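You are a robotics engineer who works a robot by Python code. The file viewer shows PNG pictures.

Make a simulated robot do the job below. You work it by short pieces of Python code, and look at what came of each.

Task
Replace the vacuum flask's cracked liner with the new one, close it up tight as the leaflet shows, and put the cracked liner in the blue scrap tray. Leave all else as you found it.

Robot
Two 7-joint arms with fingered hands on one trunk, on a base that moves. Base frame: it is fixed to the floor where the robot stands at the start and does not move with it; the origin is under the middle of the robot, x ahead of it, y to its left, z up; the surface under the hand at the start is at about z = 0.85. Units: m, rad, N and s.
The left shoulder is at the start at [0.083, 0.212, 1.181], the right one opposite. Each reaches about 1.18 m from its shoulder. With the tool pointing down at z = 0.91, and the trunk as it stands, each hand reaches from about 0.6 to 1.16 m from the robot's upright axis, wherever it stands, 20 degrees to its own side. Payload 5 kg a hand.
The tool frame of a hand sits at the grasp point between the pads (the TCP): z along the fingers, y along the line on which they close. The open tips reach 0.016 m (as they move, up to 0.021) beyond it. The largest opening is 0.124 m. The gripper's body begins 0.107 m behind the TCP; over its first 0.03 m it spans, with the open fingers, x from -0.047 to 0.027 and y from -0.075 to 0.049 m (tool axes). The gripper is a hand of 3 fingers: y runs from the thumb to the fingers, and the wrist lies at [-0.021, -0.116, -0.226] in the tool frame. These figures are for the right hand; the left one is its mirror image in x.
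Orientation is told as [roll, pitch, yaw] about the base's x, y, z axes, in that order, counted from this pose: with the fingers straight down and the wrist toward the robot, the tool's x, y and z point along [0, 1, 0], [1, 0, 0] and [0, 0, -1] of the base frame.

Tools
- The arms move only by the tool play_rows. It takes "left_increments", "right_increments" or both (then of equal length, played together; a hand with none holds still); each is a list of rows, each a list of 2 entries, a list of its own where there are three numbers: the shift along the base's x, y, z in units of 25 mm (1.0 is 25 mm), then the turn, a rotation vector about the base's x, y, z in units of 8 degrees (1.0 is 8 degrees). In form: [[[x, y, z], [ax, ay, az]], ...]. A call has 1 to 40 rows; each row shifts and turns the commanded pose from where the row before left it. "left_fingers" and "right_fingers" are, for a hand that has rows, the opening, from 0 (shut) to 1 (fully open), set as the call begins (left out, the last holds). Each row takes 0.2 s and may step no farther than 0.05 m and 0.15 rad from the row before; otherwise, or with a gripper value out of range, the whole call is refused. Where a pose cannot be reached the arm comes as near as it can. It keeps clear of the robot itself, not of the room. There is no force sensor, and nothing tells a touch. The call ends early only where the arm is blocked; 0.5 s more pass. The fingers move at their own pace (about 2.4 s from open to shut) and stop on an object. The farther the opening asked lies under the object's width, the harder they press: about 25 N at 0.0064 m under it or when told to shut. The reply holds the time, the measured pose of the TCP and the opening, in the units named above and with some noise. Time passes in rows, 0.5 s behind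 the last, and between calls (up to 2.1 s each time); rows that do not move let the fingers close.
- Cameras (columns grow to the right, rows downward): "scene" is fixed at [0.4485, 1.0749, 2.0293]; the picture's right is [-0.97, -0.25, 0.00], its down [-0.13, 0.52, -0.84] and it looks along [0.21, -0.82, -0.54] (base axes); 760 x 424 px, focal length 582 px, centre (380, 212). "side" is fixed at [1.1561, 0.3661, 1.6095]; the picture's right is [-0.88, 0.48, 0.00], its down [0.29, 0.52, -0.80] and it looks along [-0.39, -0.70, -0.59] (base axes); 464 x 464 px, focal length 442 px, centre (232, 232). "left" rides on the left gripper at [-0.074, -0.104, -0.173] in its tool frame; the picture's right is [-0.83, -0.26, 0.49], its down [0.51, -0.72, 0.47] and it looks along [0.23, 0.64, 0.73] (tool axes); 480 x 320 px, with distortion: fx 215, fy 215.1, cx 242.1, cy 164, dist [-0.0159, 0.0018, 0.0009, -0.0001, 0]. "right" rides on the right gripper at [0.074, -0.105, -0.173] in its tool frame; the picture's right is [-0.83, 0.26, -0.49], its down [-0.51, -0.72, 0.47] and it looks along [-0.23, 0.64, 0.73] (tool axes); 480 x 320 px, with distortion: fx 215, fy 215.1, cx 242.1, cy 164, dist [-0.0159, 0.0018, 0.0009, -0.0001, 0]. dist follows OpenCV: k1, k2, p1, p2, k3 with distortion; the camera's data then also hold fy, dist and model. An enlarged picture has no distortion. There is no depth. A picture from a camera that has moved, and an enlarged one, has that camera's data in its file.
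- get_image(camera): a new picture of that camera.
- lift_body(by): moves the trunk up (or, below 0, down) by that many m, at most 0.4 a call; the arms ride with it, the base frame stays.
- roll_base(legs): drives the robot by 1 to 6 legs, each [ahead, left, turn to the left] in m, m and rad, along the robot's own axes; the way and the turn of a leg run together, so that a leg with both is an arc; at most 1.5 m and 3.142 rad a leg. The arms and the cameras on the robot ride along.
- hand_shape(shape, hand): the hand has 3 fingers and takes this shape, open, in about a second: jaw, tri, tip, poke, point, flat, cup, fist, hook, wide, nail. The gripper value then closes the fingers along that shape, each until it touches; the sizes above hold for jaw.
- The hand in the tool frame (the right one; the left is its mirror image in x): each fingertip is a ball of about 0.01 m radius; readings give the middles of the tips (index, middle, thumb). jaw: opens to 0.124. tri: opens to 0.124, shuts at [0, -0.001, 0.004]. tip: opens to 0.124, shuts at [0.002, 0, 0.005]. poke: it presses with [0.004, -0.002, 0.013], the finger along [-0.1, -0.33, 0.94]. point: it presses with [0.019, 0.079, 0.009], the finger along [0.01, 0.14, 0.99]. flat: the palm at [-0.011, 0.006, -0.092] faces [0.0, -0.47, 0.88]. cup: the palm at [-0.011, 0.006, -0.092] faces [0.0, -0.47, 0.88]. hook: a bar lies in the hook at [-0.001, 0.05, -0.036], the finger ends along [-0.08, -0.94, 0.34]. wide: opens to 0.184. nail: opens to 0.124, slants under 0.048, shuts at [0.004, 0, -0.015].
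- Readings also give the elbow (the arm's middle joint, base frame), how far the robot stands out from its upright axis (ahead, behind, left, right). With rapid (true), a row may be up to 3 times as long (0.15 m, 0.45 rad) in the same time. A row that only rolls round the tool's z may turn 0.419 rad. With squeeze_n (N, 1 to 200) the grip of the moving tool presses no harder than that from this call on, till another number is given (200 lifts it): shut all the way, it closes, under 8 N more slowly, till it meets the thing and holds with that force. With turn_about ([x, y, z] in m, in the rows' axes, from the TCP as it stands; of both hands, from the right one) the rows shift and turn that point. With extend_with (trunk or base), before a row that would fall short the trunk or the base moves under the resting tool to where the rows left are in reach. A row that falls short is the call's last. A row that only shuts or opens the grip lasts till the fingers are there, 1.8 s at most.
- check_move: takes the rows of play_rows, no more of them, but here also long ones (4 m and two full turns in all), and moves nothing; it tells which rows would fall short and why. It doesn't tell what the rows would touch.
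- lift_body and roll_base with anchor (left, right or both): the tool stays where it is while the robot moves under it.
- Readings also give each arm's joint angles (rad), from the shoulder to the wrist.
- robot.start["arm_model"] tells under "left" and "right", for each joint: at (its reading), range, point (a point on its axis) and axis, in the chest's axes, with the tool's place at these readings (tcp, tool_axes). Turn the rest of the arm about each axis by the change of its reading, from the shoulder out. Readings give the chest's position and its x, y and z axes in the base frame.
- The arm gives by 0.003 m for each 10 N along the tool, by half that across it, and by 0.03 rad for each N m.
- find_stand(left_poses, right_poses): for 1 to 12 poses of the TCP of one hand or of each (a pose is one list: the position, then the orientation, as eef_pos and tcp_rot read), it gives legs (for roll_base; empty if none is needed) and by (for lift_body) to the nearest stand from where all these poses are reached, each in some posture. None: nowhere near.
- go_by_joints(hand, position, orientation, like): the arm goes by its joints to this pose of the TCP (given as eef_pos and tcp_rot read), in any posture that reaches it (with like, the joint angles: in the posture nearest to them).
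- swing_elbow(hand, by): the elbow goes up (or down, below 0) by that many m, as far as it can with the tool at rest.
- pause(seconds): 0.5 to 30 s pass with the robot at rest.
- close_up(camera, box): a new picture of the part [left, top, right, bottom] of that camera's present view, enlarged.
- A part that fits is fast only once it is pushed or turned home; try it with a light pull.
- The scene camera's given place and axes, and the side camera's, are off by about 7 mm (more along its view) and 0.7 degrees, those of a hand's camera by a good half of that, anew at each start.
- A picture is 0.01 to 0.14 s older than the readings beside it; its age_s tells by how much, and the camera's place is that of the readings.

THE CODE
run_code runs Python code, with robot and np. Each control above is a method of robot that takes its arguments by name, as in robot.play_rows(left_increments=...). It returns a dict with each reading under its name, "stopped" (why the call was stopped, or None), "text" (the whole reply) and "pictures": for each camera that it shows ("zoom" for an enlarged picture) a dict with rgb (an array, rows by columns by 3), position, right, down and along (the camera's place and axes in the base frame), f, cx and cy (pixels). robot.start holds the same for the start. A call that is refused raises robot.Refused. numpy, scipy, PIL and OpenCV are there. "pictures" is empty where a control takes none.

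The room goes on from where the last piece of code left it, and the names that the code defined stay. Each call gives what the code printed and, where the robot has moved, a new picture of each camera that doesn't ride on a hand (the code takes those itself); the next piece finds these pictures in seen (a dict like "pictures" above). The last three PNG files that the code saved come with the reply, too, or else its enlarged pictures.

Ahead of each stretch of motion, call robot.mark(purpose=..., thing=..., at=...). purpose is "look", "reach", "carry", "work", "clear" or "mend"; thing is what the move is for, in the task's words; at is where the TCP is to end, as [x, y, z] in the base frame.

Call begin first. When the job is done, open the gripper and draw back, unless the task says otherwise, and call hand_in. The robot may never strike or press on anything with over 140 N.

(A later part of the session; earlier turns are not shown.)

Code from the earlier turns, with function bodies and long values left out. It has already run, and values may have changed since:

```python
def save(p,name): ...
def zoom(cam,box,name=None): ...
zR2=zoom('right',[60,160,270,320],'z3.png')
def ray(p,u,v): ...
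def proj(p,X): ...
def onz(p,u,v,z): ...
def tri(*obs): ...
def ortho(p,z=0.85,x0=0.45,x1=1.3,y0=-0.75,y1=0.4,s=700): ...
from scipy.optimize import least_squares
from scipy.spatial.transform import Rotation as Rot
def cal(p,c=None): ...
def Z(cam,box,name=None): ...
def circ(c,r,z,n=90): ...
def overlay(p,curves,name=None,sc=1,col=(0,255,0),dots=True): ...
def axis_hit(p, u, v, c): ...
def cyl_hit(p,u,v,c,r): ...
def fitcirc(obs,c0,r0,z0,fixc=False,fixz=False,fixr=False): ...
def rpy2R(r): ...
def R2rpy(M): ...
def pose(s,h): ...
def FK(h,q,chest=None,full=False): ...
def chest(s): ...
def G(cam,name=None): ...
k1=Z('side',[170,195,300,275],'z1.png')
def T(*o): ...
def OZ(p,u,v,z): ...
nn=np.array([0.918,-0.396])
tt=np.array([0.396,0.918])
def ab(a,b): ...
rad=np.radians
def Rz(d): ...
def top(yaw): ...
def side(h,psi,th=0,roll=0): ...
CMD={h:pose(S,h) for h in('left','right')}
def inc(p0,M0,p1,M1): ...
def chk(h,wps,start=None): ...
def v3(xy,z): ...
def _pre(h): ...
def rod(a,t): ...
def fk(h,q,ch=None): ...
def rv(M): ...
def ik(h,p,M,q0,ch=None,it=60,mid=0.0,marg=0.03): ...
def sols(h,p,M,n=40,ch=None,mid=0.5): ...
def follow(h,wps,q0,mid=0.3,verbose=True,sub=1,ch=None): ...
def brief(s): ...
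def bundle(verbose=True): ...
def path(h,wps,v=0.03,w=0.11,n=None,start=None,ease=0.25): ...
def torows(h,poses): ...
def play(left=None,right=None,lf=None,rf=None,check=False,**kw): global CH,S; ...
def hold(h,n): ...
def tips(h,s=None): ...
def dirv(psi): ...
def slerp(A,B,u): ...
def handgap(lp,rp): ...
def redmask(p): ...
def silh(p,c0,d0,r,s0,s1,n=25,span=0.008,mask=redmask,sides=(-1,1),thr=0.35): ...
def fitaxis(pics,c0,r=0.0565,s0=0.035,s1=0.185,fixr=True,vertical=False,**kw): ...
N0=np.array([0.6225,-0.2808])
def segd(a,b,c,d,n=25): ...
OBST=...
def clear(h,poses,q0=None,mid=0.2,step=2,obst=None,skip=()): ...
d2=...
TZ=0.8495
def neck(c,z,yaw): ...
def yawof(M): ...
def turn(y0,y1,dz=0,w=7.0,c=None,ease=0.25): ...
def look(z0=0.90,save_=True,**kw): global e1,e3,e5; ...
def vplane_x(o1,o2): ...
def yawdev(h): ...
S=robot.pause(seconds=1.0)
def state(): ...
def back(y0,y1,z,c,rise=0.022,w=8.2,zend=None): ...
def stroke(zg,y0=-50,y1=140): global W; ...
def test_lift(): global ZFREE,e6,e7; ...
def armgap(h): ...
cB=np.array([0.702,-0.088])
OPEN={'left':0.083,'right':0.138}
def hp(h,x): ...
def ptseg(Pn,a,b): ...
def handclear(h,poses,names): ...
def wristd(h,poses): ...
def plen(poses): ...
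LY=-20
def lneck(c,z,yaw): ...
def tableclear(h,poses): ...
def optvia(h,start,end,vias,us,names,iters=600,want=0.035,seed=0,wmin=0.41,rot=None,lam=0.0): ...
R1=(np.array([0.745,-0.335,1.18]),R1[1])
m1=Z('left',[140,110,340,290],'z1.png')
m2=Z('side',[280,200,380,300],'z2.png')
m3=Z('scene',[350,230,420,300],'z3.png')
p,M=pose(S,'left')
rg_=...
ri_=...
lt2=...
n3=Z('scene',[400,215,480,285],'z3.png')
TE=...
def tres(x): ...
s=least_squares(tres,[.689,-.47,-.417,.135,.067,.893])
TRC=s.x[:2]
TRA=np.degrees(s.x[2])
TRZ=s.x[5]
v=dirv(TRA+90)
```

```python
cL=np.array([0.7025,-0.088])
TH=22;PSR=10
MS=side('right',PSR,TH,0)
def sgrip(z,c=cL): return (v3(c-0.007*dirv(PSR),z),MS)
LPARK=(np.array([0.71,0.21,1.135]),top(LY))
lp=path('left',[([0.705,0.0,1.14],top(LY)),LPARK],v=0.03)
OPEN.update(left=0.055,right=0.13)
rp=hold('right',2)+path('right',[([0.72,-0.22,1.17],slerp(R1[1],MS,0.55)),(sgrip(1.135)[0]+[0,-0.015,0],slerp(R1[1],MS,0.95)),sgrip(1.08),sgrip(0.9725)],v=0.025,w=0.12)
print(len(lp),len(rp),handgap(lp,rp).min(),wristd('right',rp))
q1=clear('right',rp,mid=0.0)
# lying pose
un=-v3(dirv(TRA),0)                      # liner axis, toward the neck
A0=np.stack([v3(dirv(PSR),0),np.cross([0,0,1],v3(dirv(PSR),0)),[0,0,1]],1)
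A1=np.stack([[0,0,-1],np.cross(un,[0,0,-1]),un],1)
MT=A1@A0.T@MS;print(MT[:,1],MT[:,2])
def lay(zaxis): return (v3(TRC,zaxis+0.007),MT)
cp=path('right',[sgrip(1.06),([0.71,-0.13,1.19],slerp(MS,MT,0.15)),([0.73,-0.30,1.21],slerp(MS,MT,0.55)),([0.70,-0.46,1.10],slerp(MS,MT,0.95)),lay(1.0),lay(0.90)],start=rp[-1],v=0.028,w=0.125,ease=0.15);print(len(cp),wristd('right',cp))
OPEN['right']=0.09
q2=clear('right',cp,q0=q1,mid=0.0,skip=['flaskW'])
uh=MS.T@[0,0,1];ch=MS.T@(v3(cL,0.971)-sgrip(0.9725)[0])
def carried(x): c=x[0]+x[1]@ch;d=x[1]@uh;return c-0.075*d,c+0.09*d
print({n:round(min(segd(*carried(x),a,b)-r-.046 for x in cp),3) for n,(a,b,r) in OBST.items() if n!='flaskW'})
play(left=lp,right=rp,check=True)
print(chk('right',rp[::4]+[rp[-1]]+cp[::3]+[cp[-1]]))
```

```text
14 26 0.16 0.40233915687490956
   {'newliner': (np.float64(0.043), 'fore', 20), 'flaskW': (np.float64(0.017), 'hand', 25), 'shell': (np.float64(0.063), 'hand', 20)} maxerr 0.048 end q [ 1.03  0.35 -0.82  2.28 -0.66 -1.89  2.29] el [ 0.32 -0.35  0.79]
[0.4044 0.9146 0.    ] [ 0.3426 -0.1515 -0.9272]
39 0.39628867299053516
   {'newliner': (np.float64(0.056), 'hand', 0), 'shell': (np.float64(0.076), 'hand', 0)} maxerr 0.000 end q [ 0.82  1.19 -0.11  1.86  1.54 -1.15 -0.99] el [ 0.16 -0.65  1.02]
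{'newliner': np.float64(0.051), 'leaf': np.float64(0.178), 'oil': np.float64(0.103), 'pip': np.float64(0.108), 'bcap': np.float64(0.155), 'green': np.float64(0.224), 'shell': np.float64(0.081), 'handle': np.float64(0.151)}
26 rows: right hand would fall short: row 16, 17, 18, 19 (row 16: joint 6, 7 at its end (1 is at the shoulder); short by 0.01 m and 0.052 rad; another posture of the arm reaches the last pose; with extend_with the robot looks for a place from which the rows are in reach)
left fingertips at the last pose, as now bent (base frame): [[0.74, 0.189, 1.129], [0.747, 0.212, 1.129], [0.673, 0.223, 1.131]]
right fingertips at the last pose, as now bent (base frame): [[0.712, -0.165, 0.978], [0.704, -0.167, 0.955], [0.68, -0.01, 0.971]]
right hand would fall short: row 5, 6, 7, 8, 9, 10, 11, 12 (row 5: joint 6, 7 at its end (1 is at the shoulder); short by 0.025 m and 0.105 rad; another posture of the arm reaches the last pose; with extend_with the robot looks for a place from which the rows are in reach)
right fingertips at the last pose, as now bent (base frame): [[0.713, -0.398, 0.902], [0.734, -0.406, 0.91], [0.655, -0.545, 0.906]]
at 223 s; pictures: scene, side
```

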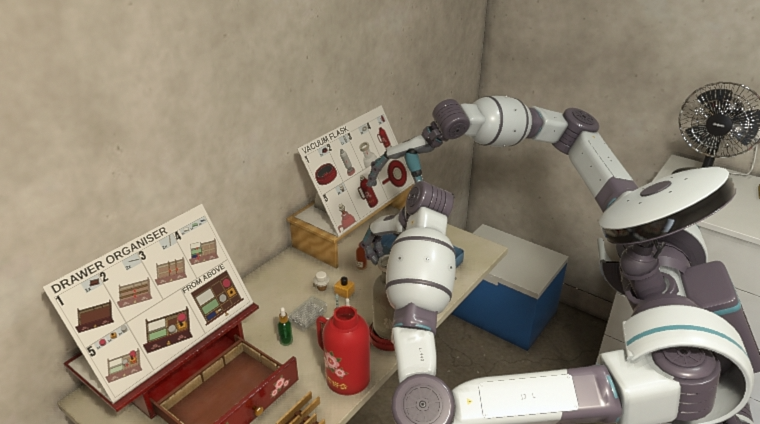

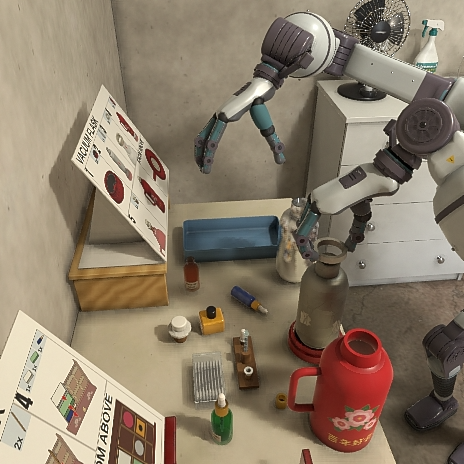

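```python
def plan(psr,th,verbose=False):
    MS=side('right',psr,th,0)
    sg=lambda z:(v3(cL-0.007*dirv(psr),z),MS)
    OPEN['right']=0.13
    rp=hold('right',2)+path('right',[([0.725,-0.22,1.165],slerp(R1[1],MS,0.55)),(sg(1.128)[0]+[0.004,-0.012,0],slerp(R1[1],MS,0.95)),sg(1.075),sg(0.9725)],v=0.025,w=0.12)
    un=-v3(dirv(TRA),0)
    A0=np.stack([v3(dirv(psr),0),np.cross([0,0,1],v3(dirv(psr),0)),[0,0,1]],1);A1=np.stack([[0,0,-1],np.cross(un,[0,0,-1]),un],1);MT=A1@A0.T@MS
    ly=lambda z:(v3(TRC,z+0.007),MT)
    cp=path('right',[sg(1.06),([0.72,-0.12,1.17],slerp(MS,MT,0.2)),([0.745,-0.30,1.19],slerp(MS,MT,0.58)),([0.70,-0.46,1.09],slerp(MS,MT,0.95)),ly(1.0),ly(0.90)],start=rp[-1],v=0.028,w=0.125,ease=0.15)
    return MS,MT,rp,cp
for psr,th in[(25,25),(35,25),(45,25),(35,32)]:
    MS,MT,rp,cp=plan(psr,th);print('==',psr,th,len(rp),len(cp),round(wristd('right',rp),3),round(wristd('right',cp),3))
    q1=clear('right',rp,mid=0.1);OPEN['right']=0.09;q2=clear('right',cp,q0=q1,mid=0.1,skip=['flaskW'])
    print(chk('right',rp[2::3]+[rp[-1]]+cp[2::3]+[cp[-1]]).split('\n')[0])
```

```text
== 25 25 25 35 0.394 0.391
   {'newliner': (np.float64(0.046), 'hand', 20), 'flaskW': (np.float64(0.016), 'hand', 20)} maxerr 0.000 end q [ 1.2   0.63 -0.96  2.36 -0.26 -1.77  2.46] el [ 0.34 -0.47  0.87]
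   {'newliner': (np.float64(0.046), 'hand', 0)} maxerr 0.000 end q [ 0.97  1.41 -0.45  1.89  1.66 -0.87 -1.  ] el [ 0.15 -0.68  1.11]
every row is in reach
== 35 25 24 34 0.384 0.385
   {'newliner': (np.float64(0.037), 'hand', 23), 'flaskW': (np.float64(0.016), 'hand', 20)} maxerr 0.000 end q [ 1.23  0.77 -0.98  2.39 -0.12 -1.56  2.49] el [ 0.33 -0.52  0.91]
   {'newliner': (np.float64(0.037), 'hand', 2)} maxerr 0.000 end q [ 1.2   1.46 -0.71  1.89  1.71 -0.81 -1.01] el [ 0.15 -0.68  1.14]
every row is in reach
== 45 25 24 33 0.386 0.387
   {'newliner': (np.float64(0.034), 'hand', 20), 'flaskW': (np.float64(0.016), 'hand', 20)} maxerr 0.000 end q [ 1.25  0.89 -0.97  2.38 -0.   -1.31  2.47] el [ 0.31 -0.56  0.95]
   {'newliner': (np.float64(0.034), 'hand', 0)} maxerr 0.000 end q [ 1.29  1.47 -0.82  1.89  1.72 -0.8  -1.01] el [ 0.15 -0.68  1.14]
every row is in reach
== 35 32 24 34 0.394 0.394
   {'newliner': (np.float64(0.04), 'hand', 20), 'flaskW': (np.float64(0.014), 'hand', 20)} maxerr 0.000 end q [ 1.4   0.79 -1.09  2.38  0.04 -1.65  2.5 ] el [ 0.36 -0.53  0.96]
   {'newliner': (np.float64(0.04), 'hand', 2)} maxerr 0.000 end q [ 1.38  1.52 -0.97  1.95  1.63 -0.64 -0.99] el [ 0.14 -0.69  1.16]
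every row is in reach
at 223 s; pictures: scene, side
```

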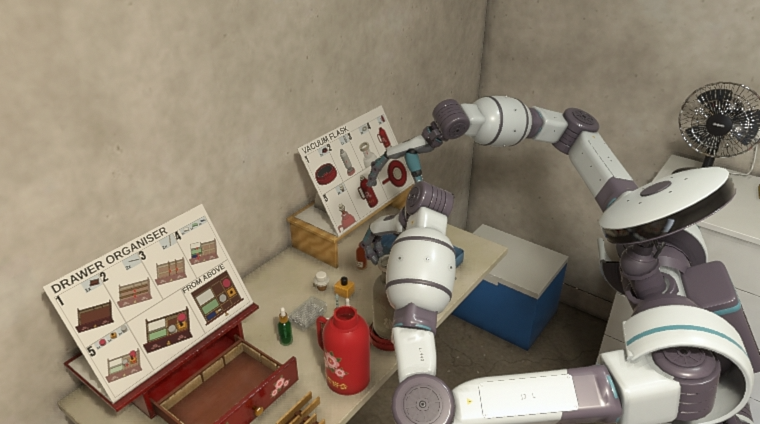

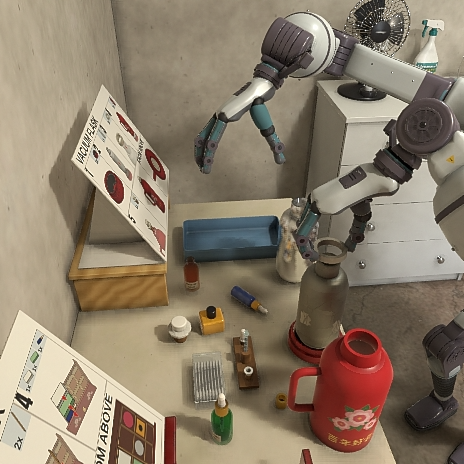

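```python
PSR,TH=28,24
MS,MT,_,cp=plan(PSR,TH)
def sgrip(z,c=cL): return (v3(c-0.007*dirv(PSR),z),MS)
def armtable(h,q):
    _,_,pts,_=fk(h,q);A=np.vstack([pts[1]+np.outer(np.linspace(0,1,10),pts[3]-pts[1]),pts[3]+np.outer(np.linspace(0,1,12),pts[5]-pts[3])])
    da=np.maximum(0,0.603-A[:,:2]@nn);dz=np.maximum(0,A[:,2]-TZ);db=np.maximum(0,-0.388-A[:,:2]@tt)
    return round(np.sqrt(da**2+dz**2+db**2).min()-0.075,3)
rp=hold('right',2)+path('right',[([0.725,-0.22,1.165],slerp(R1[1],MS,0.55)),(sgrip(1.128)[0]+[0.004,-0.012,0],slerp(R1[1],MS,0.95)),sgrip(1.085)],v=0.025,w=0.12)
OPEN['right']=0.13
print(handgap(lp,rp).min());q=clear('right',rp,mid=0.0);print(armtable('right',q))
t=play(left=lp,right=rp,check=True)
if 'every row' in t:
    robot.mark(purpose='reach',thing='cracked liner',at=[0.696,-0.091,0.972])
    play(left=lp,right=rp,rf=0.68)
    print(armtable('right',S['right_joint angles']),armgap('right'))
    dp=path('right',[sgrip(0.9725)],v=0.018);q=clear('right',dp,mid=0.0);print(armtable('right',q))
    G('right','z1.png');Z('side',[270,190,464,390],'z2.png');Z('scene',[330,220,500,380],'z3.png')
```

```text
0.16
   {'newliner': (np.float64(0.064), 'hand', 17), 'flaskW': (np.float64(0.024), 'hand', 17)} maxerr 0.000 end q [ 2.07  0.81 -1.59  2.43  0.28 -1.8   2.97] el [ 0.44 -0.53  1.16]
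0.239
18 rows: every row is in reach
left fingertips at the last pose, as now bent (base frame): [[0.74, 0.189, 1.129], [0.747, 0.212, 1.129], [0.673, 0.223, 1.131]]
right fingertips at the last pose, as now bent (base frame): [[0.735, -0.158, 1.09], [0.728, -0.163, 1.067], [0.657, -0.021, 1.083]]
t 227.0 stopped None
left [0.7089 0.2091 1.1324] [  0.1   0.  -19.9] open 0.0527 q [1.827, 0.904, -0.792, 2.005, 1.239, -1.616, 0.576] el [0.3931, 0.5715, 1.116]
right [ 0.6962 -0.091   1.0832] [ 66.   -0.2 -62.2] open 0.1251 q [2.0, 0.803, -1.531, 2.428, 0.248, -1.82, 2.93] el [0.4371, -0.5314, 1.1404]
chest [0.0641, -0.0002, 1.1933] [0.5168, -0.0001, 0.8561] base [-0.0024, -0.0, 0.003]
["left joints allow a turn about the tool's z of: [3.316, -2.793]", "right joints allow a turn about the tool's z of: [0.349, -2.618]"]
left dev mm [-1.1 -0.9 -2.6] deg [ 0.1 -0.   0.1] tips [[-0.0098, 0.0343, 0.0048], [0.0168, 0.0343, 0.0048], [0.0005, -0.0389, 0.0027]]
right dev mm [-0.1  0.3 -1.8] deg [-0.1 -0.1 -0.2] tips [[0.009, 0.072, 0.0039], [-0.0147, 0.0729, 0.0044], [0.0001, -0.0732, 0.0022]]
0.219 {'newliner': (np.float64(0.085), np.float64(0.103)), 'flaskW': (np.float64(0.176), np.float64(0.171)), 'shell': (np.float64(0.314), np.float64(0.27))}
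   {'newliner': (np.float64(0.043), 'hand', 8), 'flaskW': (np.float64(0.016), 'hand', 6)} maxerr 0.000 end q [ 1.79  0.8  -1.61  2.37 -0.01 -1.76  2.97] el [ 0.42 -0.53  1.07]
0.142
at 227 s; pictures: scene, side, z1.png, z2.png, z3.png
```

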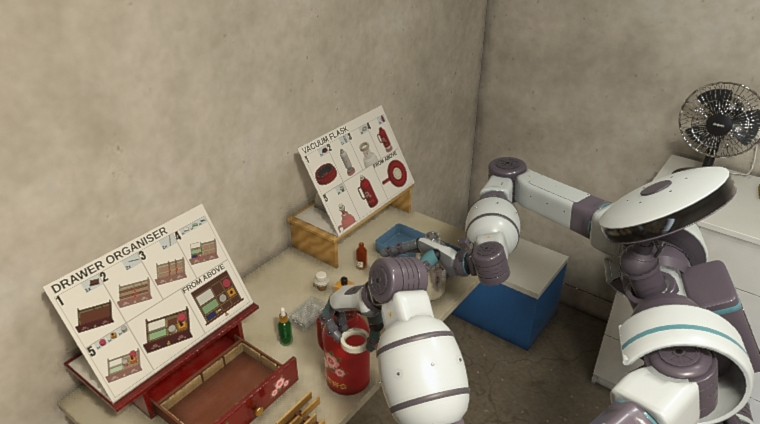

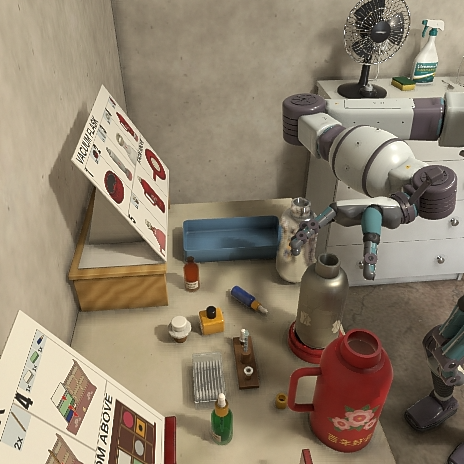

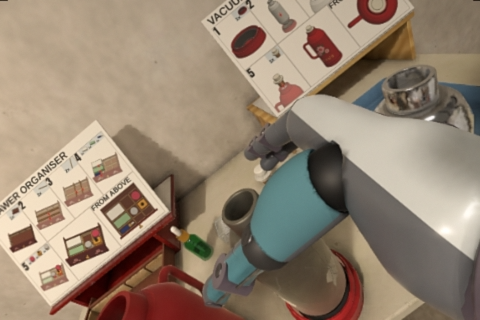

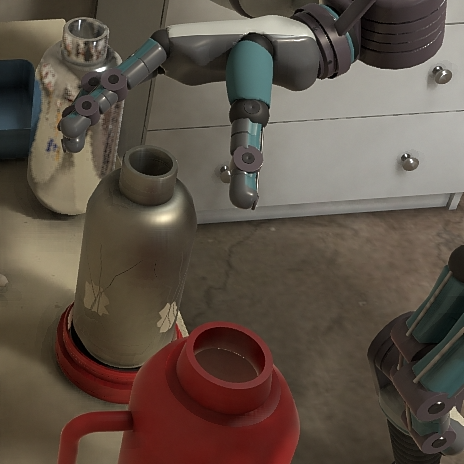

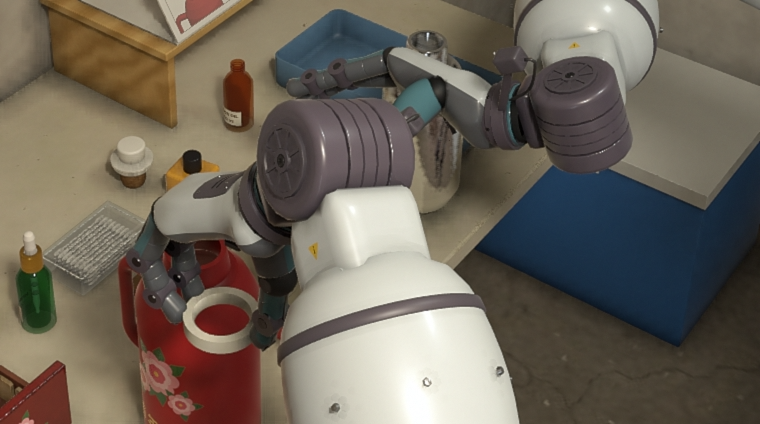

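```python
dp=path('right',[sgrip(0.974)],v=0.018)
t=play(right=dp,check=True)
if 'every row' in t:
    play(right=dp);print(armgap('right'))
    play(right=hold('right',1),rf=0.0,squeeze_n=16)
    play(right=hold('right',2))
    G('right','z1.png');Z('side',[270,190,464,390],'z2.png')
```

```text
9 rows: every row is in reach
right fingertips at the last pose, as now bent (base frame): [[0.736, -0.151, 0.978], [0.728, -0.155, 0.956], [0.663, -0.025, 0.971]]
t 229.1 stopped None
left [0.7092 0.2093 1.1327] [  0.1   0.  -19.9] open 0.0527 q [1.829, 0.902, -0.792, 2.004, 1.239, -1.62, 0.576] el [0.3931, 0.5715, 1.116]
right [ 0.6964 -0.0905  0.9729] [ 66.   -0.2 -62.2] open 0.1251 q [1.452, 0.764, -1.244, 2.372, -0.138, -1.744, 2.705] el [0.3826, -0.5156, 0.965]
chest [0.0657, -0.0003, 1.1929] [0.5178, -0.0001, 0.8555] base [-0.0024, -0.0, 0.003]
["right joints allow a turn about the tool's z of: [0.873, -3.491]"]
right dev mm [ 0.1  0.8 -1.1] deg [-0.1 -0.1 -0.2] tips [[0.009, 0.072, 0.0039], [-0.0147, 0.0729, 0.0044], [0.0001, -0.0732, 0.0022]]
{'newliner': (np.float64(0.075), np.float64(0.093)), 'flaskW': (np.float64(0.165), np.float64(0.144)), 'shell': (np.float64(0.303), np.float64(0.247))}
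t 231.2 stopped None
left [0.7091 0.2095 1.1327] [  0.1   0.  -19.9] open 0.0527 q [1.829, 0.902, -0.792, 2.004, 1.241, -1.62, 0.576] el [0.3931, 0.5715, 1.116]
right [ 0.6959 -0.0903  0.973 ] [ 66.   -0.1 -62.2] open 0.0853 q [1.452, 0.764, -1.244, 2.372, -0.138, -1.745, 2.707] el [0.3826, -0.5156, 0.965]
chest [0.0656, -0.0001, 1.1928] [0.5178, 0.0, 0.8555] base [-0.0024, -0.0, 0.003]
["right joints allow a turn about the tool's z of: [0.873, -3.491]"]
right dev mm [-0.4  1.  -1. ] deg [-0.1 -0.1 -0.2] tips [[0.0084, 0.0542, 0.0042], [-0.0144, 0.0532, 0.0051], [0.0008, -0.0509, 0.004]]
t 231.7 stopped None
left [0.7091 0.2095 1.1327] [  0.1   0.  -19.9] open 0.0527 q [1.829, 0.902, -0.792, 2.004, 1.241, -1.62, 0.576] el [0.3931, 0.5715, 1.116]
right [ 0.6959 -0.0903  0.973 ] [ 66.   -0.2 -62.2] open 0.0854 q [1.452, 0.763, -1.244, 2.372, -0.14, -1.745, 2.707] el [0.3826, -0.5156, 0.965]
chest [0.0656, -0.0001, 1.1928] [0.5178, 0.0, 0.8555] base [-0.0024, -0.0, 0.003]
["right joints allow a turn about the tool's z of: [0.873, -3.491]"]
right dev mm [-0.4  1.  -1. ] deg [-0.1 -0.1 -0.2] tips [[0.0084, 0.0542, 0.0042], [-0.0144, 0.0532, 0.0051], [0.0008, -0.0509, 0.004]]
at 232 s; pictures: scene, side, z1.png, z2.png
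```

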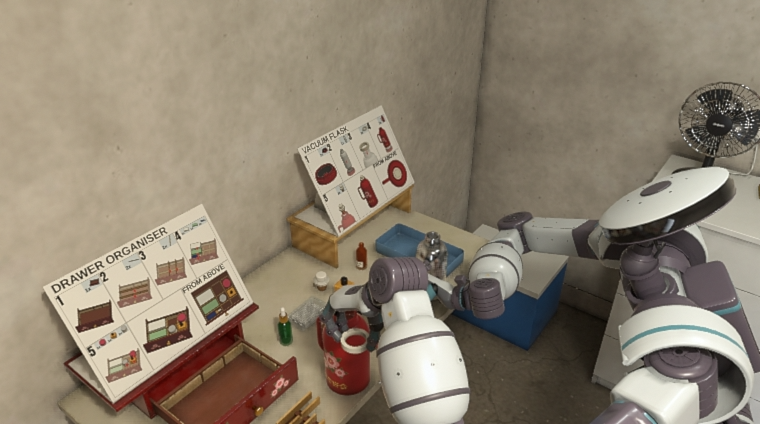

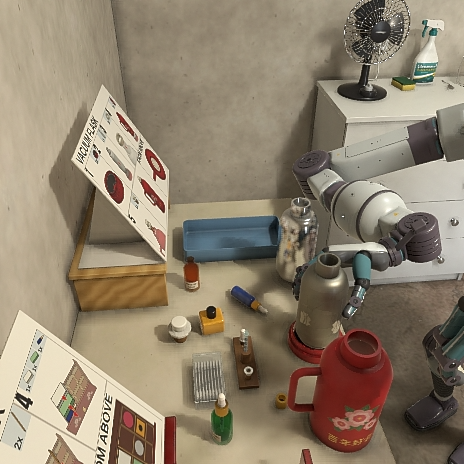

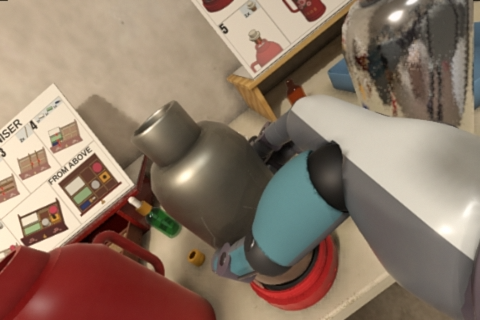

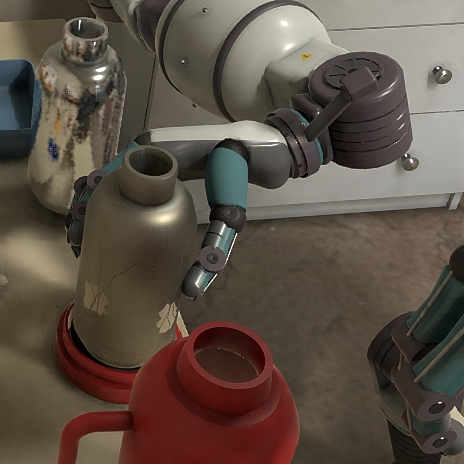

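```python
robot.mark(purpose='carry',thing='cracked liner, to the blue scrap tray',at=[float(TRC[0]),float(TRC[1]),0.906])
play(right=path('right',[sgrip(1.04)],v=0.011))
o1=G('right','z1.png');o2=Z('side',[270,190,464,390],'z2.png');o3=Z('right',[220,200,370,320],'z3.png')
```

```text
t 234.1 stopped None
left [0.7093 0.2095 1.1323] [  0.1   0.  -19.9] open 0.0527 q [1.833, 0.902, -0.791, 2.004, 1.241, -1.621, 0.576] el [0.3929, 0.5698, 1.1174]
right [ 0.6957 -0.0911  1.0377] [ 66.1  -0.2 -62.2] open 0.0854 q [1.484, 0.728, -1.101, 2.416, -0.042, -1.82, 2.59] el [0.3985, -0.5035, 0.9698]
chest [0.066, 0.0001, 1.1909] [0.5189, 0.0, 0.8548] base [-0.0024, -0.0, 0.003]
["right joints allow a turn about the tool's z of: [0.524, -2.443]"]
right dev mm [-0.6  0.2 -2.3] deg [-0.1 -0.2 -0.2] tips [[0.0084, 0.0542, 0.0042], [-0.0144, 0.0532, 0.0051], [-0.0003, -0.0503, 0.0046]]
at 234 s; pictures: scene, side, z1.png, z2.png, z3.png
```

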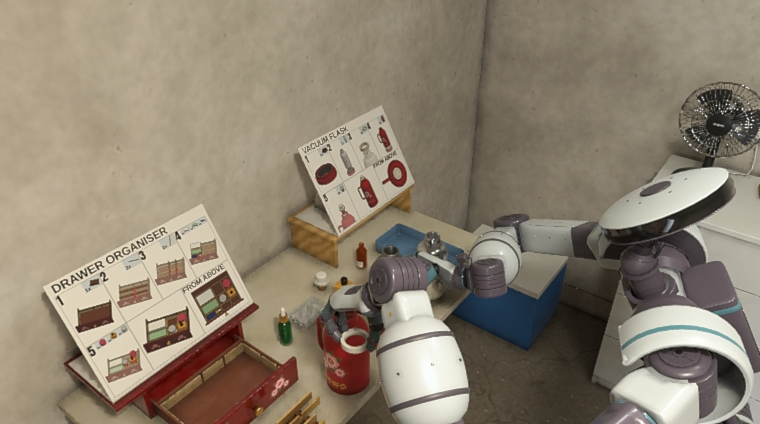

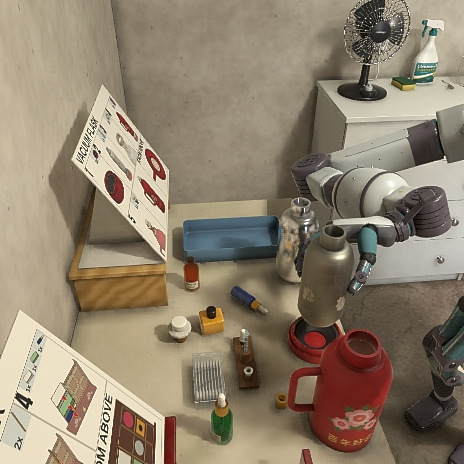

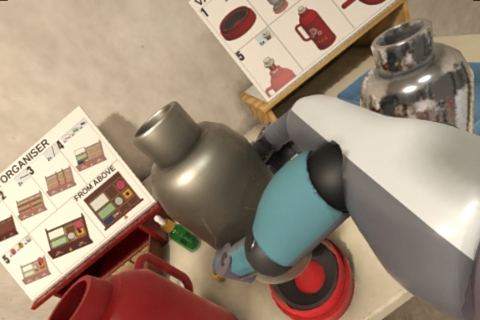

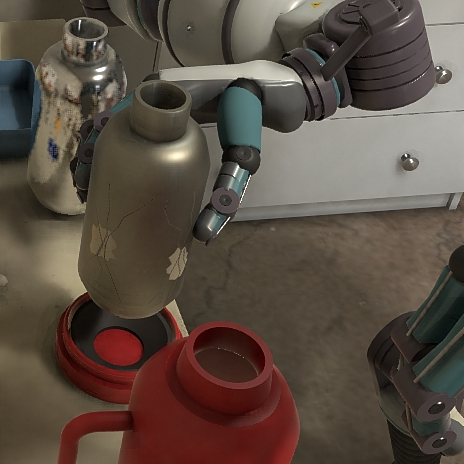

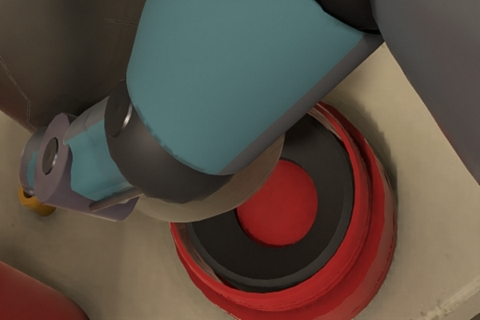

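```python
def lay(zaxis,c=None): return (v3(TRC if c is None else c,zaxis+0.007),MT)
cp=path('right',[(sgrip(1.10)[0]+[0.006,0,0],slerp(MS,MT,0.04)),([0.725,-0.13,1.18],slerp(MS,MT,0.22)),([0.745,-0.30,1.19],slerp(MS,MT,0.58)),([0.705,-0.455,1.09],slerp(MS,MT,0.95)),lay(0.965)],v=0.028,w=0.125,ease=0.18);print(len(cp),wristd('right',cp))
OPEN['right']=0.09
for mid in(0.0,0.2):
    q2=clear('right',cp+path('right',[lay(0.9)],start=cp[-1]),mid=mid,skip=['flaskW']);print(armtable('right',q2))
uh=MS.T@[0,0,1];ch=MS.T@(v3(cL,0.971)-sgrip(0.973)[0])
print({n:round(min(segd(*carried(x),a,b)-r-.046 for x in cp),3) for n,(a,b,r) in OBST.items() if n!='flaskW'},handgap([CMD['left']],cp).min())
t=play(right=cp,check=True)
if 'every row' in t:
    play(right=cp);print(armtable('right',S['right_joint angles']),armgap('right'))
    o1=G('right','z1.png');o2=Z('side',[160,150,320,290],'z2.png');o3=Z('scene',[360,190,480,290],'z3.png')
```

```text
31 0.39075661500172393
   {'newliner': (np.float64(0.047), 'hand', 0)} maxerr 0.000 end q [ 1.65  1.48 -1.2   1.88  1.76 -0.77 -1.02] el [ 0.16 -0.69  1.16]
0.197
   {'newliner': (np.float64(0.047), 'hand', 0)} maxerr 0.000 end q [ 1.17  1.45 -0.67  1.88  1.71 -0.84 -1.  ] el [ 0.15 -0.68  1.13]
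0.197
{'newliner': np.float64(0.043), 'leaf': np.float64(0.158), 'oil': np.float64(0.107), 'pip': np.float64(0.109), 'bcap': np.float64(0.169), 'green': np.float64(0.224), 'shell': np.float64(0.081), 'handle': np.float64(0.15)} 0.2
31 rows: every row is in reach
right fingertips at the last pose, as now bent (base frame): [[0.705, -0.421, 0.962], [0.724, -0.43, 0.971], [0.669, -0.519, 0.966]]
t 240.6 stopped None
left [0.7094 0.2094 1.1325] [  0.1   0.  -19.9] open 0.0525 q [1.822, 0.902, -0.789, 2.005, 1.236, -1.62, 0.576] el [0.396, 0.5713, 1.1205]
right [ 0.6879 -0.4736  0.9686] [-23.8  -0.2  66. ] open 0.0835 q [1.627, 1.485, -1.052, 1.888, 1.777, -0.892, -0.977] el [0.153, -0.6838, 1.168]
chest [0.0646, -0.0004, 1.194] [0.5163, -0.0001, 0.8564] base [-0.0024, -0.0, 0.003]
["right joints allow a turn about the tool's z of: [3.142, -2.618]"]
right dev mm [-0.8 -0.9 -3.4] deg [ 0.2  0.1 -0.1] tips [[0.0082, 0.0537, 0.0048], [-0.0163, 0.0519, 0.0049], [-0.0003, -0.0503, 0.0046]]
0.252 {'newliner': (np.float64(0.244), np.float64(0.204)), 'flaskW': (np.float64(0.442), np.float64(0.395)), 'shell': (np.float64(0.613), np.float64(0.565))}
at 241 s; pictures: scene, side, z1.png, z2.png, z3.png
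```

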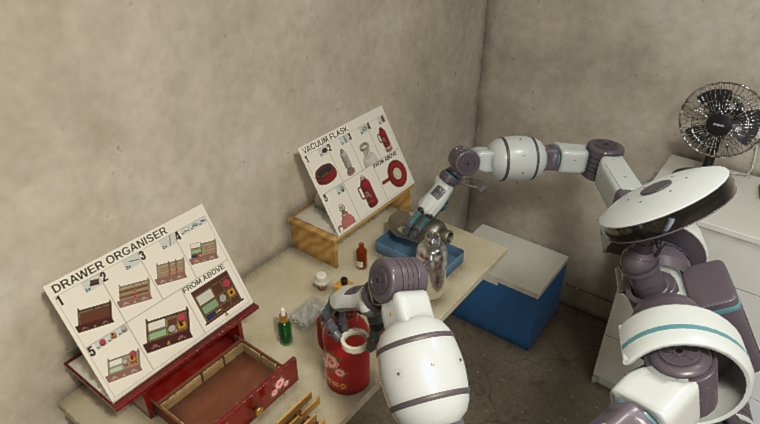

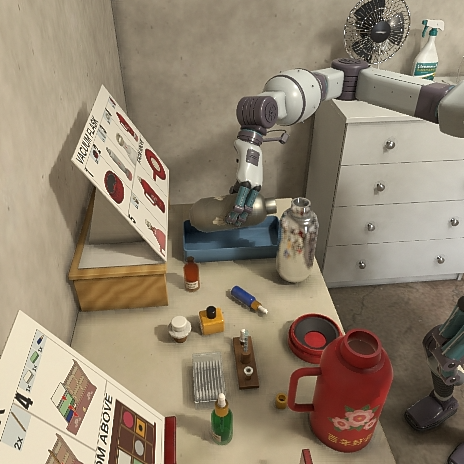

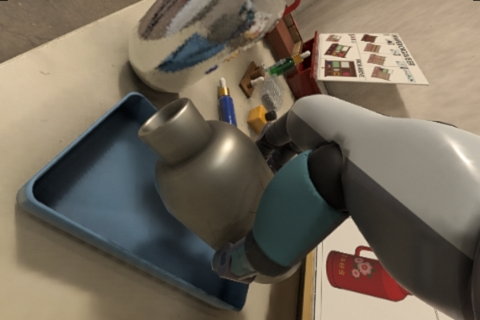

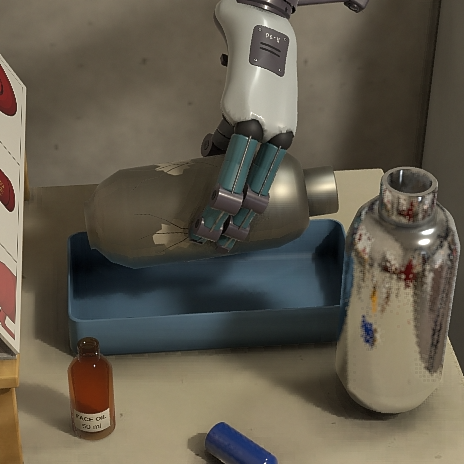

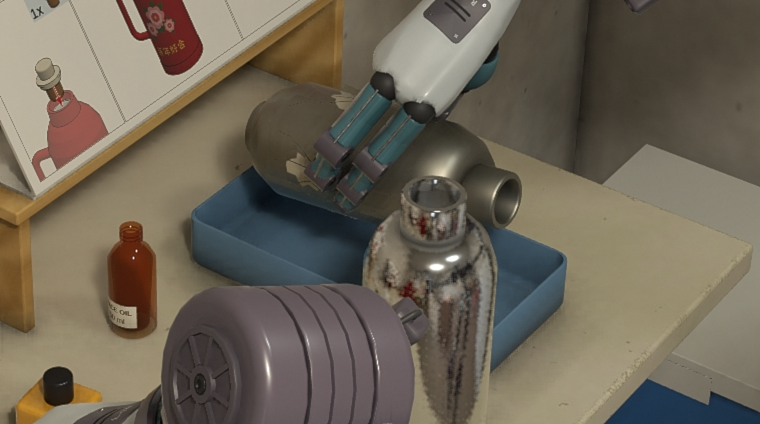

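```python
m_=T((o3,506,200),(o1,160,117),(o2,336,191));print('mouth',m_)
p,M=pose(S,'right');c=p+M@ch;d=M@uh;print('pred mouth',c+0.113*d,'pred bottom',c-0.1135*d,'dir',d)
def circ3(c,d,r,n=70):
    a=np.cross(d,[0.1,0.2,1]);a/=np.linalg.norm(a);b=np.cross(d,a);t=np.linspace(0,2*np.pi,n);return c+r*(np.outer(np.cos(t),a)+np.outer(np.sin(t),b))
cs=[circ3(c+0.113*d,d,.022),circ3(c+0.055*d,d,.0454),circ3(c-0.08*d,d,.0454),circ3(c-0.1135*d,d,.022)]
u=dirv(TRA);v=dirv(TRA+90)
rim=np.array([v3(TRC+a*.1346*u+b*.0686*v,TRZ) for a,b in [(t,s) for t in np.linspace(-1,1,40) for s in(-1,1)]+[(s,t) for t in np.linspace(-1,1,20) for s in(-1,1)]])
overlay(o2,cs+[rim],'z2.png',sc=2);overlay(o3,cs+[rim],'z3.png');overlay(o1,cs+[rim],'z1.png',sc=2)
```

```text
mouth (array([ 0.5872, -0.4263,  0.9734]), [0.0019, 0.0008, 0.0014])
pred mouth [ 0.5865 -0.4284  0.9619] pred bottom [ 0.7934 -0.5205  0.9613] dir [-0.9136  0.4067  0.0029]
at 241 s; pictures: z2.png, z3.png, z1.png
```

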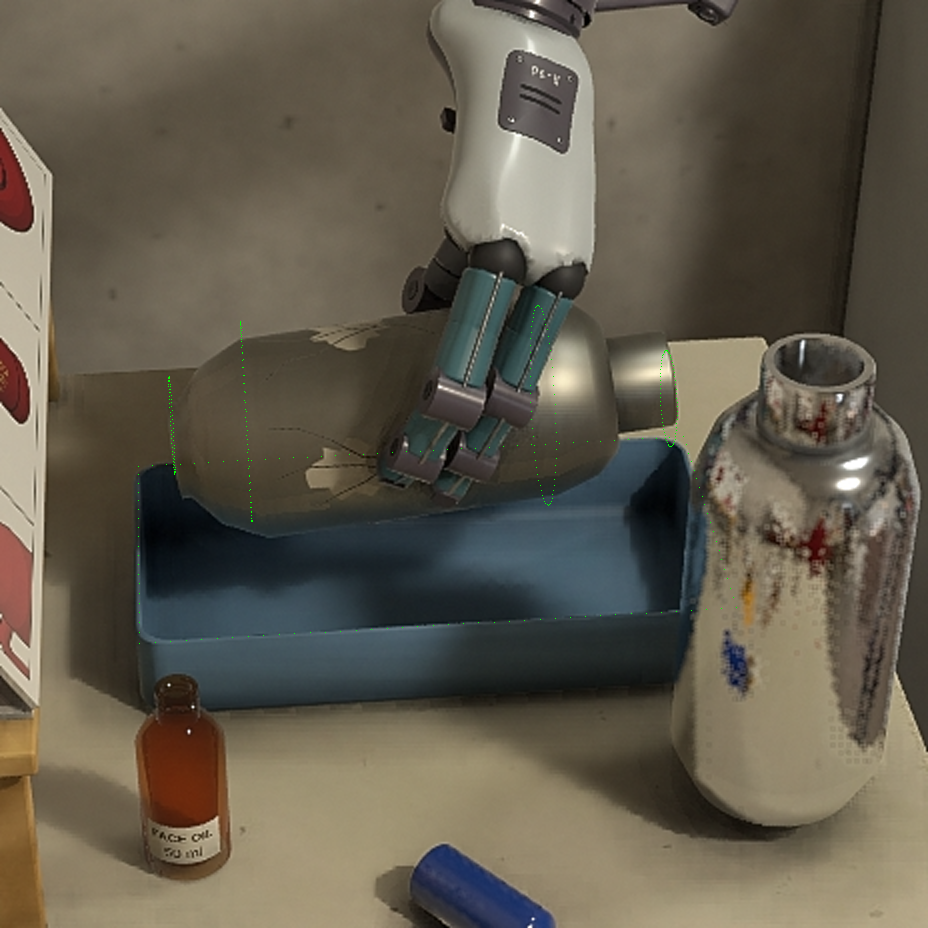

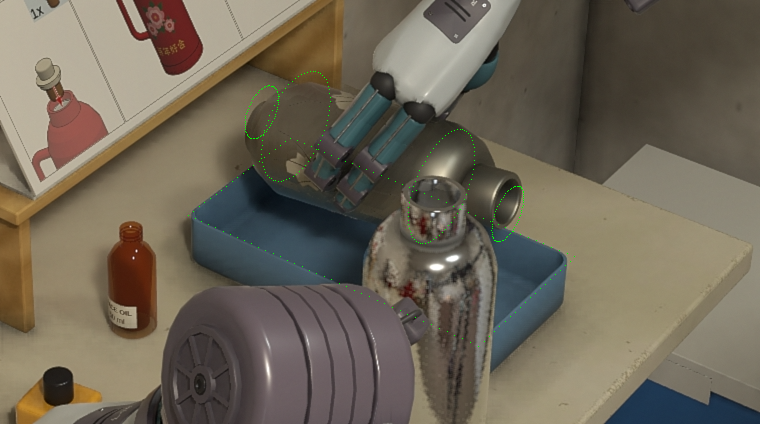

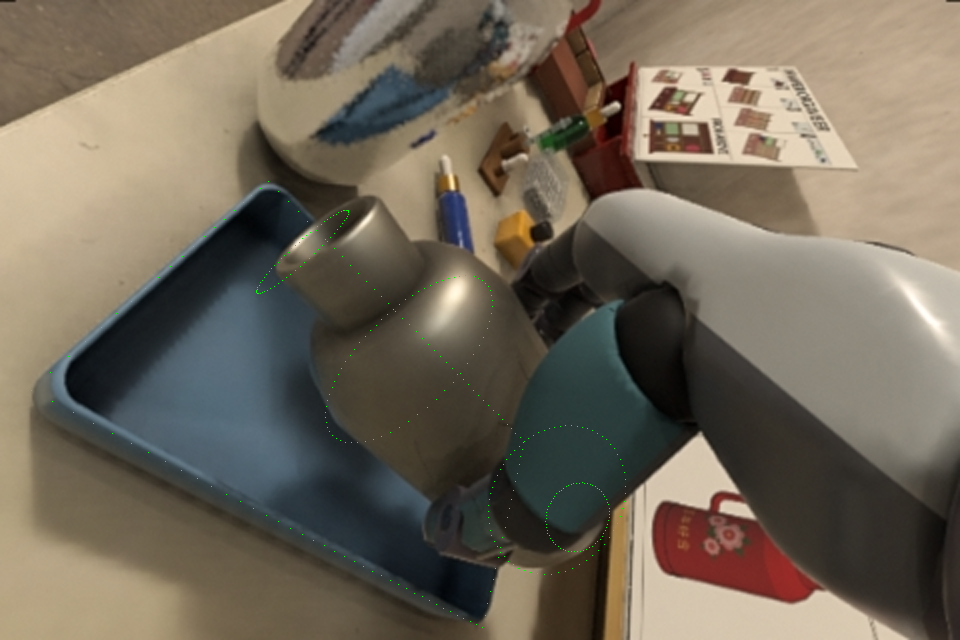

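```python
un=-v3(dirv(TRA),0);MT=Rot.from_rotvec(rad(5.5)*np.cross(un,[0,0,-1])).as_matrix()@MT
cT=TRC-0.001*dirv(TRA)
play(right=path('right',[(v3(cT,0.935),MT),(v3(cT,0.916),MT)],v=0.012)+[(v3(cT,z),MT) for z in(0.912,0.909,0.9075)])
o2=Z('side',[160,170,320,290],'z2.png');o3=Z('scene',[360,200,480,290],'z3.png');o1=G('right','z1.png')
```

```text
t 242.9 stopped None
left [0.7093 0.2094 1.1326] [  0.1   0.  -19.9] open 0.0516 q [1.822, 0.902, -0.789, 2.005, 1.236, -1.62, 0.576] el [0.396, 0.5713, 1.1205]
right [ 0.6865 -0.4722  0.9057] [-29.4  -0.2  66.3] open 0.0835 q [1.518, 1.511, -1.105, 1.934, 1.681, -0.674, -1.009] el [0.1394, -0.6883, 1.1629]
chest [0.0645, -0.0003, 1.194] [0.5163, -0.0001, 0.8564] base [-0.0024, -0.0, 0.003]
["right joints allow a turn about the tool's z of: [0.349, -2.793]"]
right dev mm [-1.3  0.  -1.8] deg [0.2 0.  0.1] tips [[0.0082, 0.0537, 0.0048], [-0.0163, 0.0519, 0.0049], [-0.0003, -0.0503, 0.0046]]
at 243 s; pictures: scene, side, z2.png, z3.png, z1.png
```

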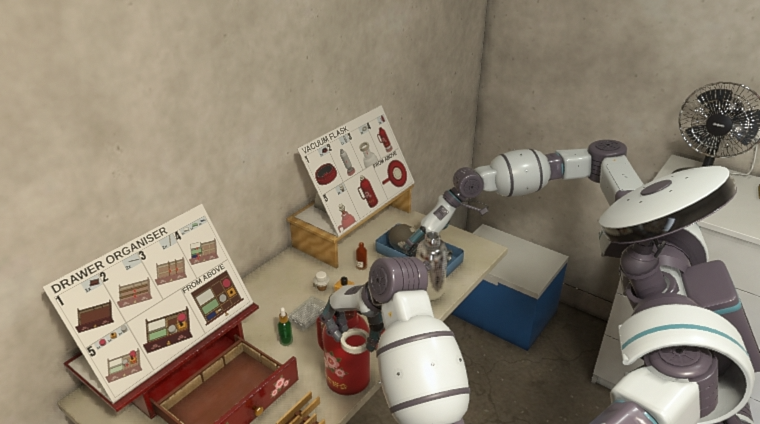

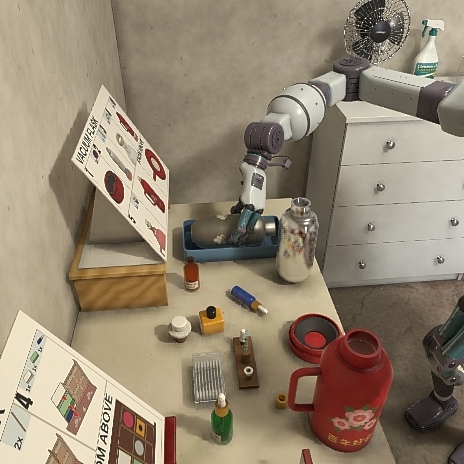

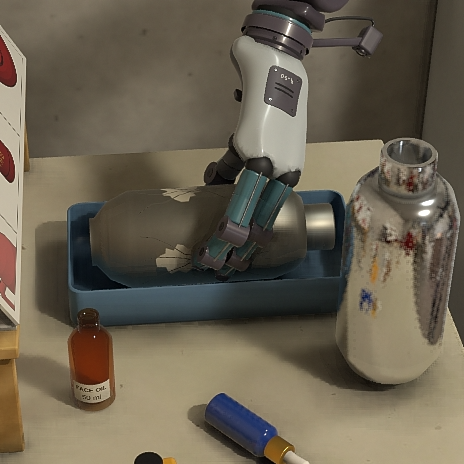

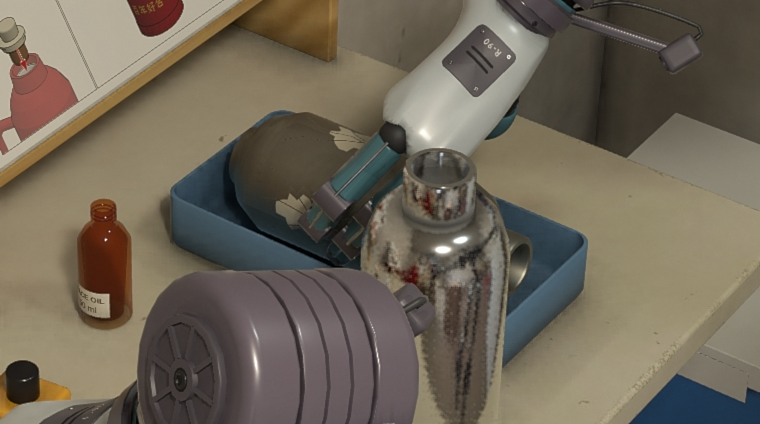

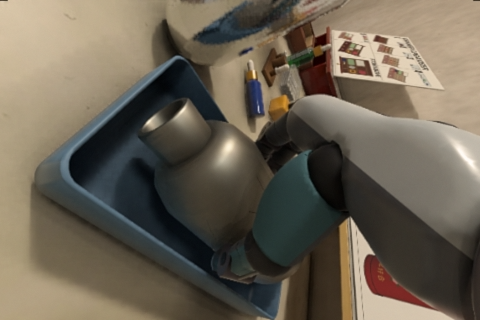

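```python
play(right=[(v3(cT,0.906),MT)])
robot.mark(purpose='clear',thing='cracked liner',at=[0.68,-0.46,1.05])
play(right=hold('right',1),rf=0.545)
o2=Z('side',[160,170,320,290],'z2.png');o3=Z('scene',[410,220,460,310],'z3.png');o1=Z('side',[270,190,330,290],'z1.png')
NY=40
OBST['flaskW']=(v3(cB,.86),v3(cB,.87),.03)
OPEN['right']=0.1
rp=path('right',[(v3(cT,0.96),MT),([0.675,-0.455,1.07],slerp(MT,top(NY),0.35)),([0.645,-0.35,1.135],slerp(MT,top(NY),0.85)),neck(N0,1.125,NY),neck(N0,1.10,NY)],v=0.026)
clear('right',rp[3:],mid=0.1);play(right=rp,check=True)
```

```text
t 243.4 stopped None
left [0.7092 0.2094 1.1326] [  0.1   0.  -19.9] open 0.0517 q [1.822, 0.902, -0.789, 2.005, 1.236, -1.62, 0.576] el [0.396, 0.5713, 1.1205]
right [ 0.6867 -0.4728  0.9043] [-29.5  -0.2  66.3] open 0.0835 q [1.517, 1.511, -1.107, 1.934, 1.681, -0.672, -1.011] el [0.1394, -0.6883, 1.1629]
chest [0.0644, -0.0003, 1.194] [0.5162, 0.0, 0.8565] base [-0.0024, -0.0, 0.003]
["right joints allow a turn about the tool's z of: [0.349, -2.793]"]
right dev mm [-1.1 -0.6 -1.7] deg [ 0.2 -0.1  0.1] tips [[0.0082, 0.0537, 0.0048], [-0.0163, 0.0519, 0.0049], [-0.0003, -0.0503, 0.0046]]
t 244.9 stopped None
left [0.7086 0.2095 1.132 ] [  0.1   0.  -19.9] open 0.0517 q [1.822, 0.902, -0.789, 2.005, 1.236, -1.62, 0.576] el [0.396, 0.5713, 1.1205]
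right [ 0.6879 -0.4718  0.9036] [-29.4  -0.3  66.4] open 0.1018 q [1.515, 1.51, -1.107, 1.932, 1.682, -0.67, -1.012] el [0.1434, -0.6874, 1.1629]
chest [0.0643, -0.0, 1.194] [0.5161, 0.0001, 0.8565] base [-0.0024, -0.0, 0.003]
["right joints allow a turn about the tool's z of: [0.349, -2.793]"]
right dev mm [ 0.1  0.4 -2.4] deg [ 0.3 -0.   0.3] tips [[0.008, 0.0565, 0.006], [-0.0164, 0.0599, 0.0041], [-0.0007, -0.0573, 0.005]]
   {'newliner': (np.float64(0.025), 'hand', 17)} maxerr 0.000 end q [ 1.85  1.26 -0.93  2.13  1.61 -1.31  0.17] el [ 0.26 -0.66  1.16]
21 rows: every row is in reach
right fingertips at the last pose, as now bent (base frame): [[0.659, -0.234, 1.091], [0.677, -0.25, 1.092], [0.577, -0.313, 1.092]]
at 245 s; pictures: scene, side, z2.png, z3.png, z1.png
```

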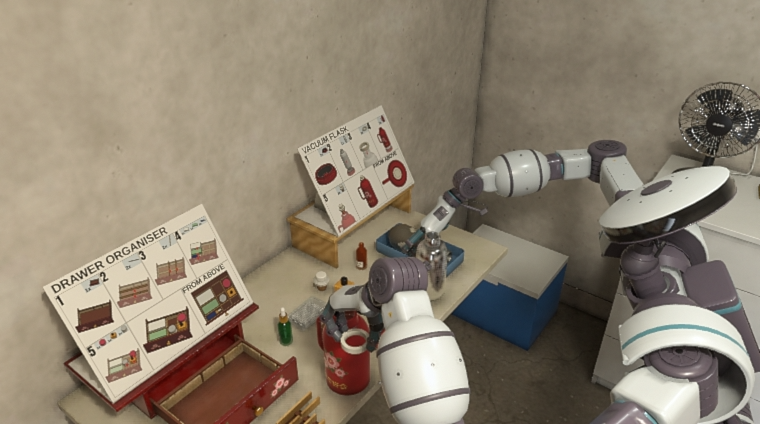

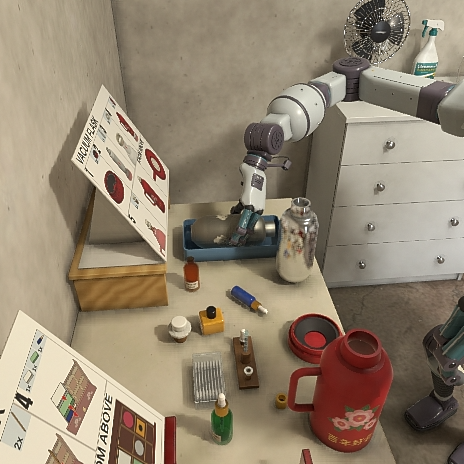

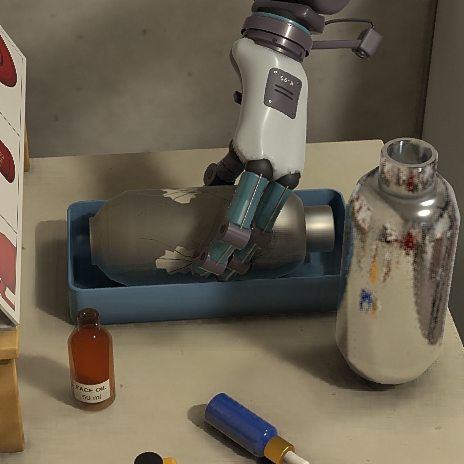

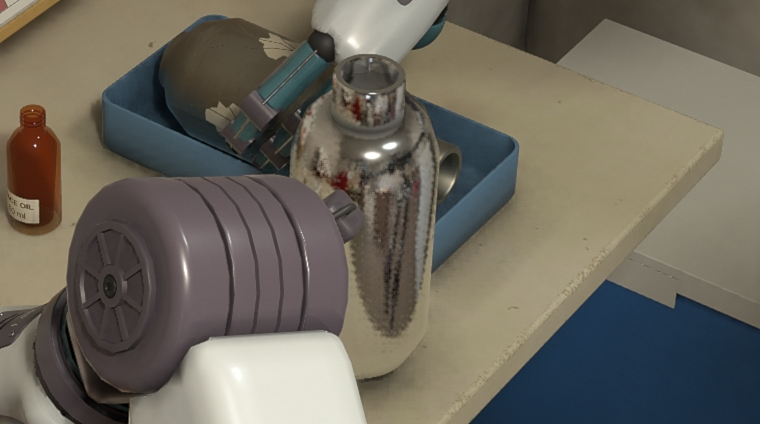

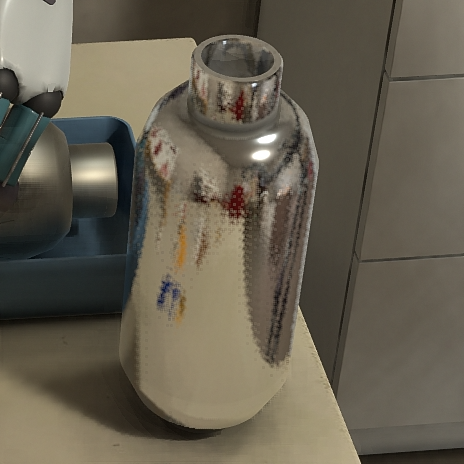

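```python
nt=fitcirc([(o3,[(334,75),(345,59),(370,53),(395,60),(405,76),(393,92),(370,96),(346,91)]),(o1,[(192,57),(205,40),(235,34),(268,43),(283,62),(268,79),(238,83),(206,75)])],N0,.022,1.076);print(nt)
N0=nt[0].copy()
AX=np.array([-0.0035,-0.001,0])
rp=path('right',[(v3(cT,0.96),MT),([0.675,-0.455,1.075],slerp(MT,top(NY),0.35)),([0.645,-0.35,1.14],slerp(MT,top(NY),0.85)),neck(N0,1.128,NY),neck(N0,1.10,NY)],v=0.026)
robot.mark(purpose='reach',thing='new liner',at=[float(N0[0]),float(N0[1]),1.068])
play(right=rp)
p1=Z('right',[130,110,330,290],'z1.png');p2=Z('side',[255,150,355,250],'z2.png');p3=Z('scene',[400,195,470,265],'z3.png')
cs=[circ(N0,.022,nt[2]),tips('right')]
overlay(p1,cs,'z1.png',sc=2);overlay(p2,cs,'z2.png',sc=2);overlay(p3,cs,'z3.png')
```

```text
(array([ 0.6223, -0.2811]), np.float64(0.0218), np.float64(1.0746), np.float64(0.98))
t 249.4 stopped None
left [0.7085 0.2093 1.1322] [  0.1   0.  -19.9] open 0.0517 q [1.824, 0.902, -0.787, 2.005, 1.237, -1.62, 0.576] el [0.3963, 0.572, 1.1153]
right [ 0.6198 -0.2774  1.0977] [ 0.2  0.  40. ] open 0.0992 q [1.915, 1.279, -1.009, 2.135, 1.62, -1.276, 0.166] el [0.2501, -0.6631, 1.1706]
chest [0.0643, -0.0002, 1.1935] [0.5165, 0.0, 0.8563] base [-0.0024, -0.0, 0.003]
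["right joints allow a turn about the tool's z of: [2.793, -3.142]"]
right dev mm [-1.   0.4 -2.3] deg [0.1 0.1 0. ] tips [[0.0077, 0.0599, 0.0054], [-0.0164, 0.0599, 0.0041], [0.0005, -0.0612, 0.003]]
at 249 s; pictures: scene, side, z1.png, z2.png, z3.png
```

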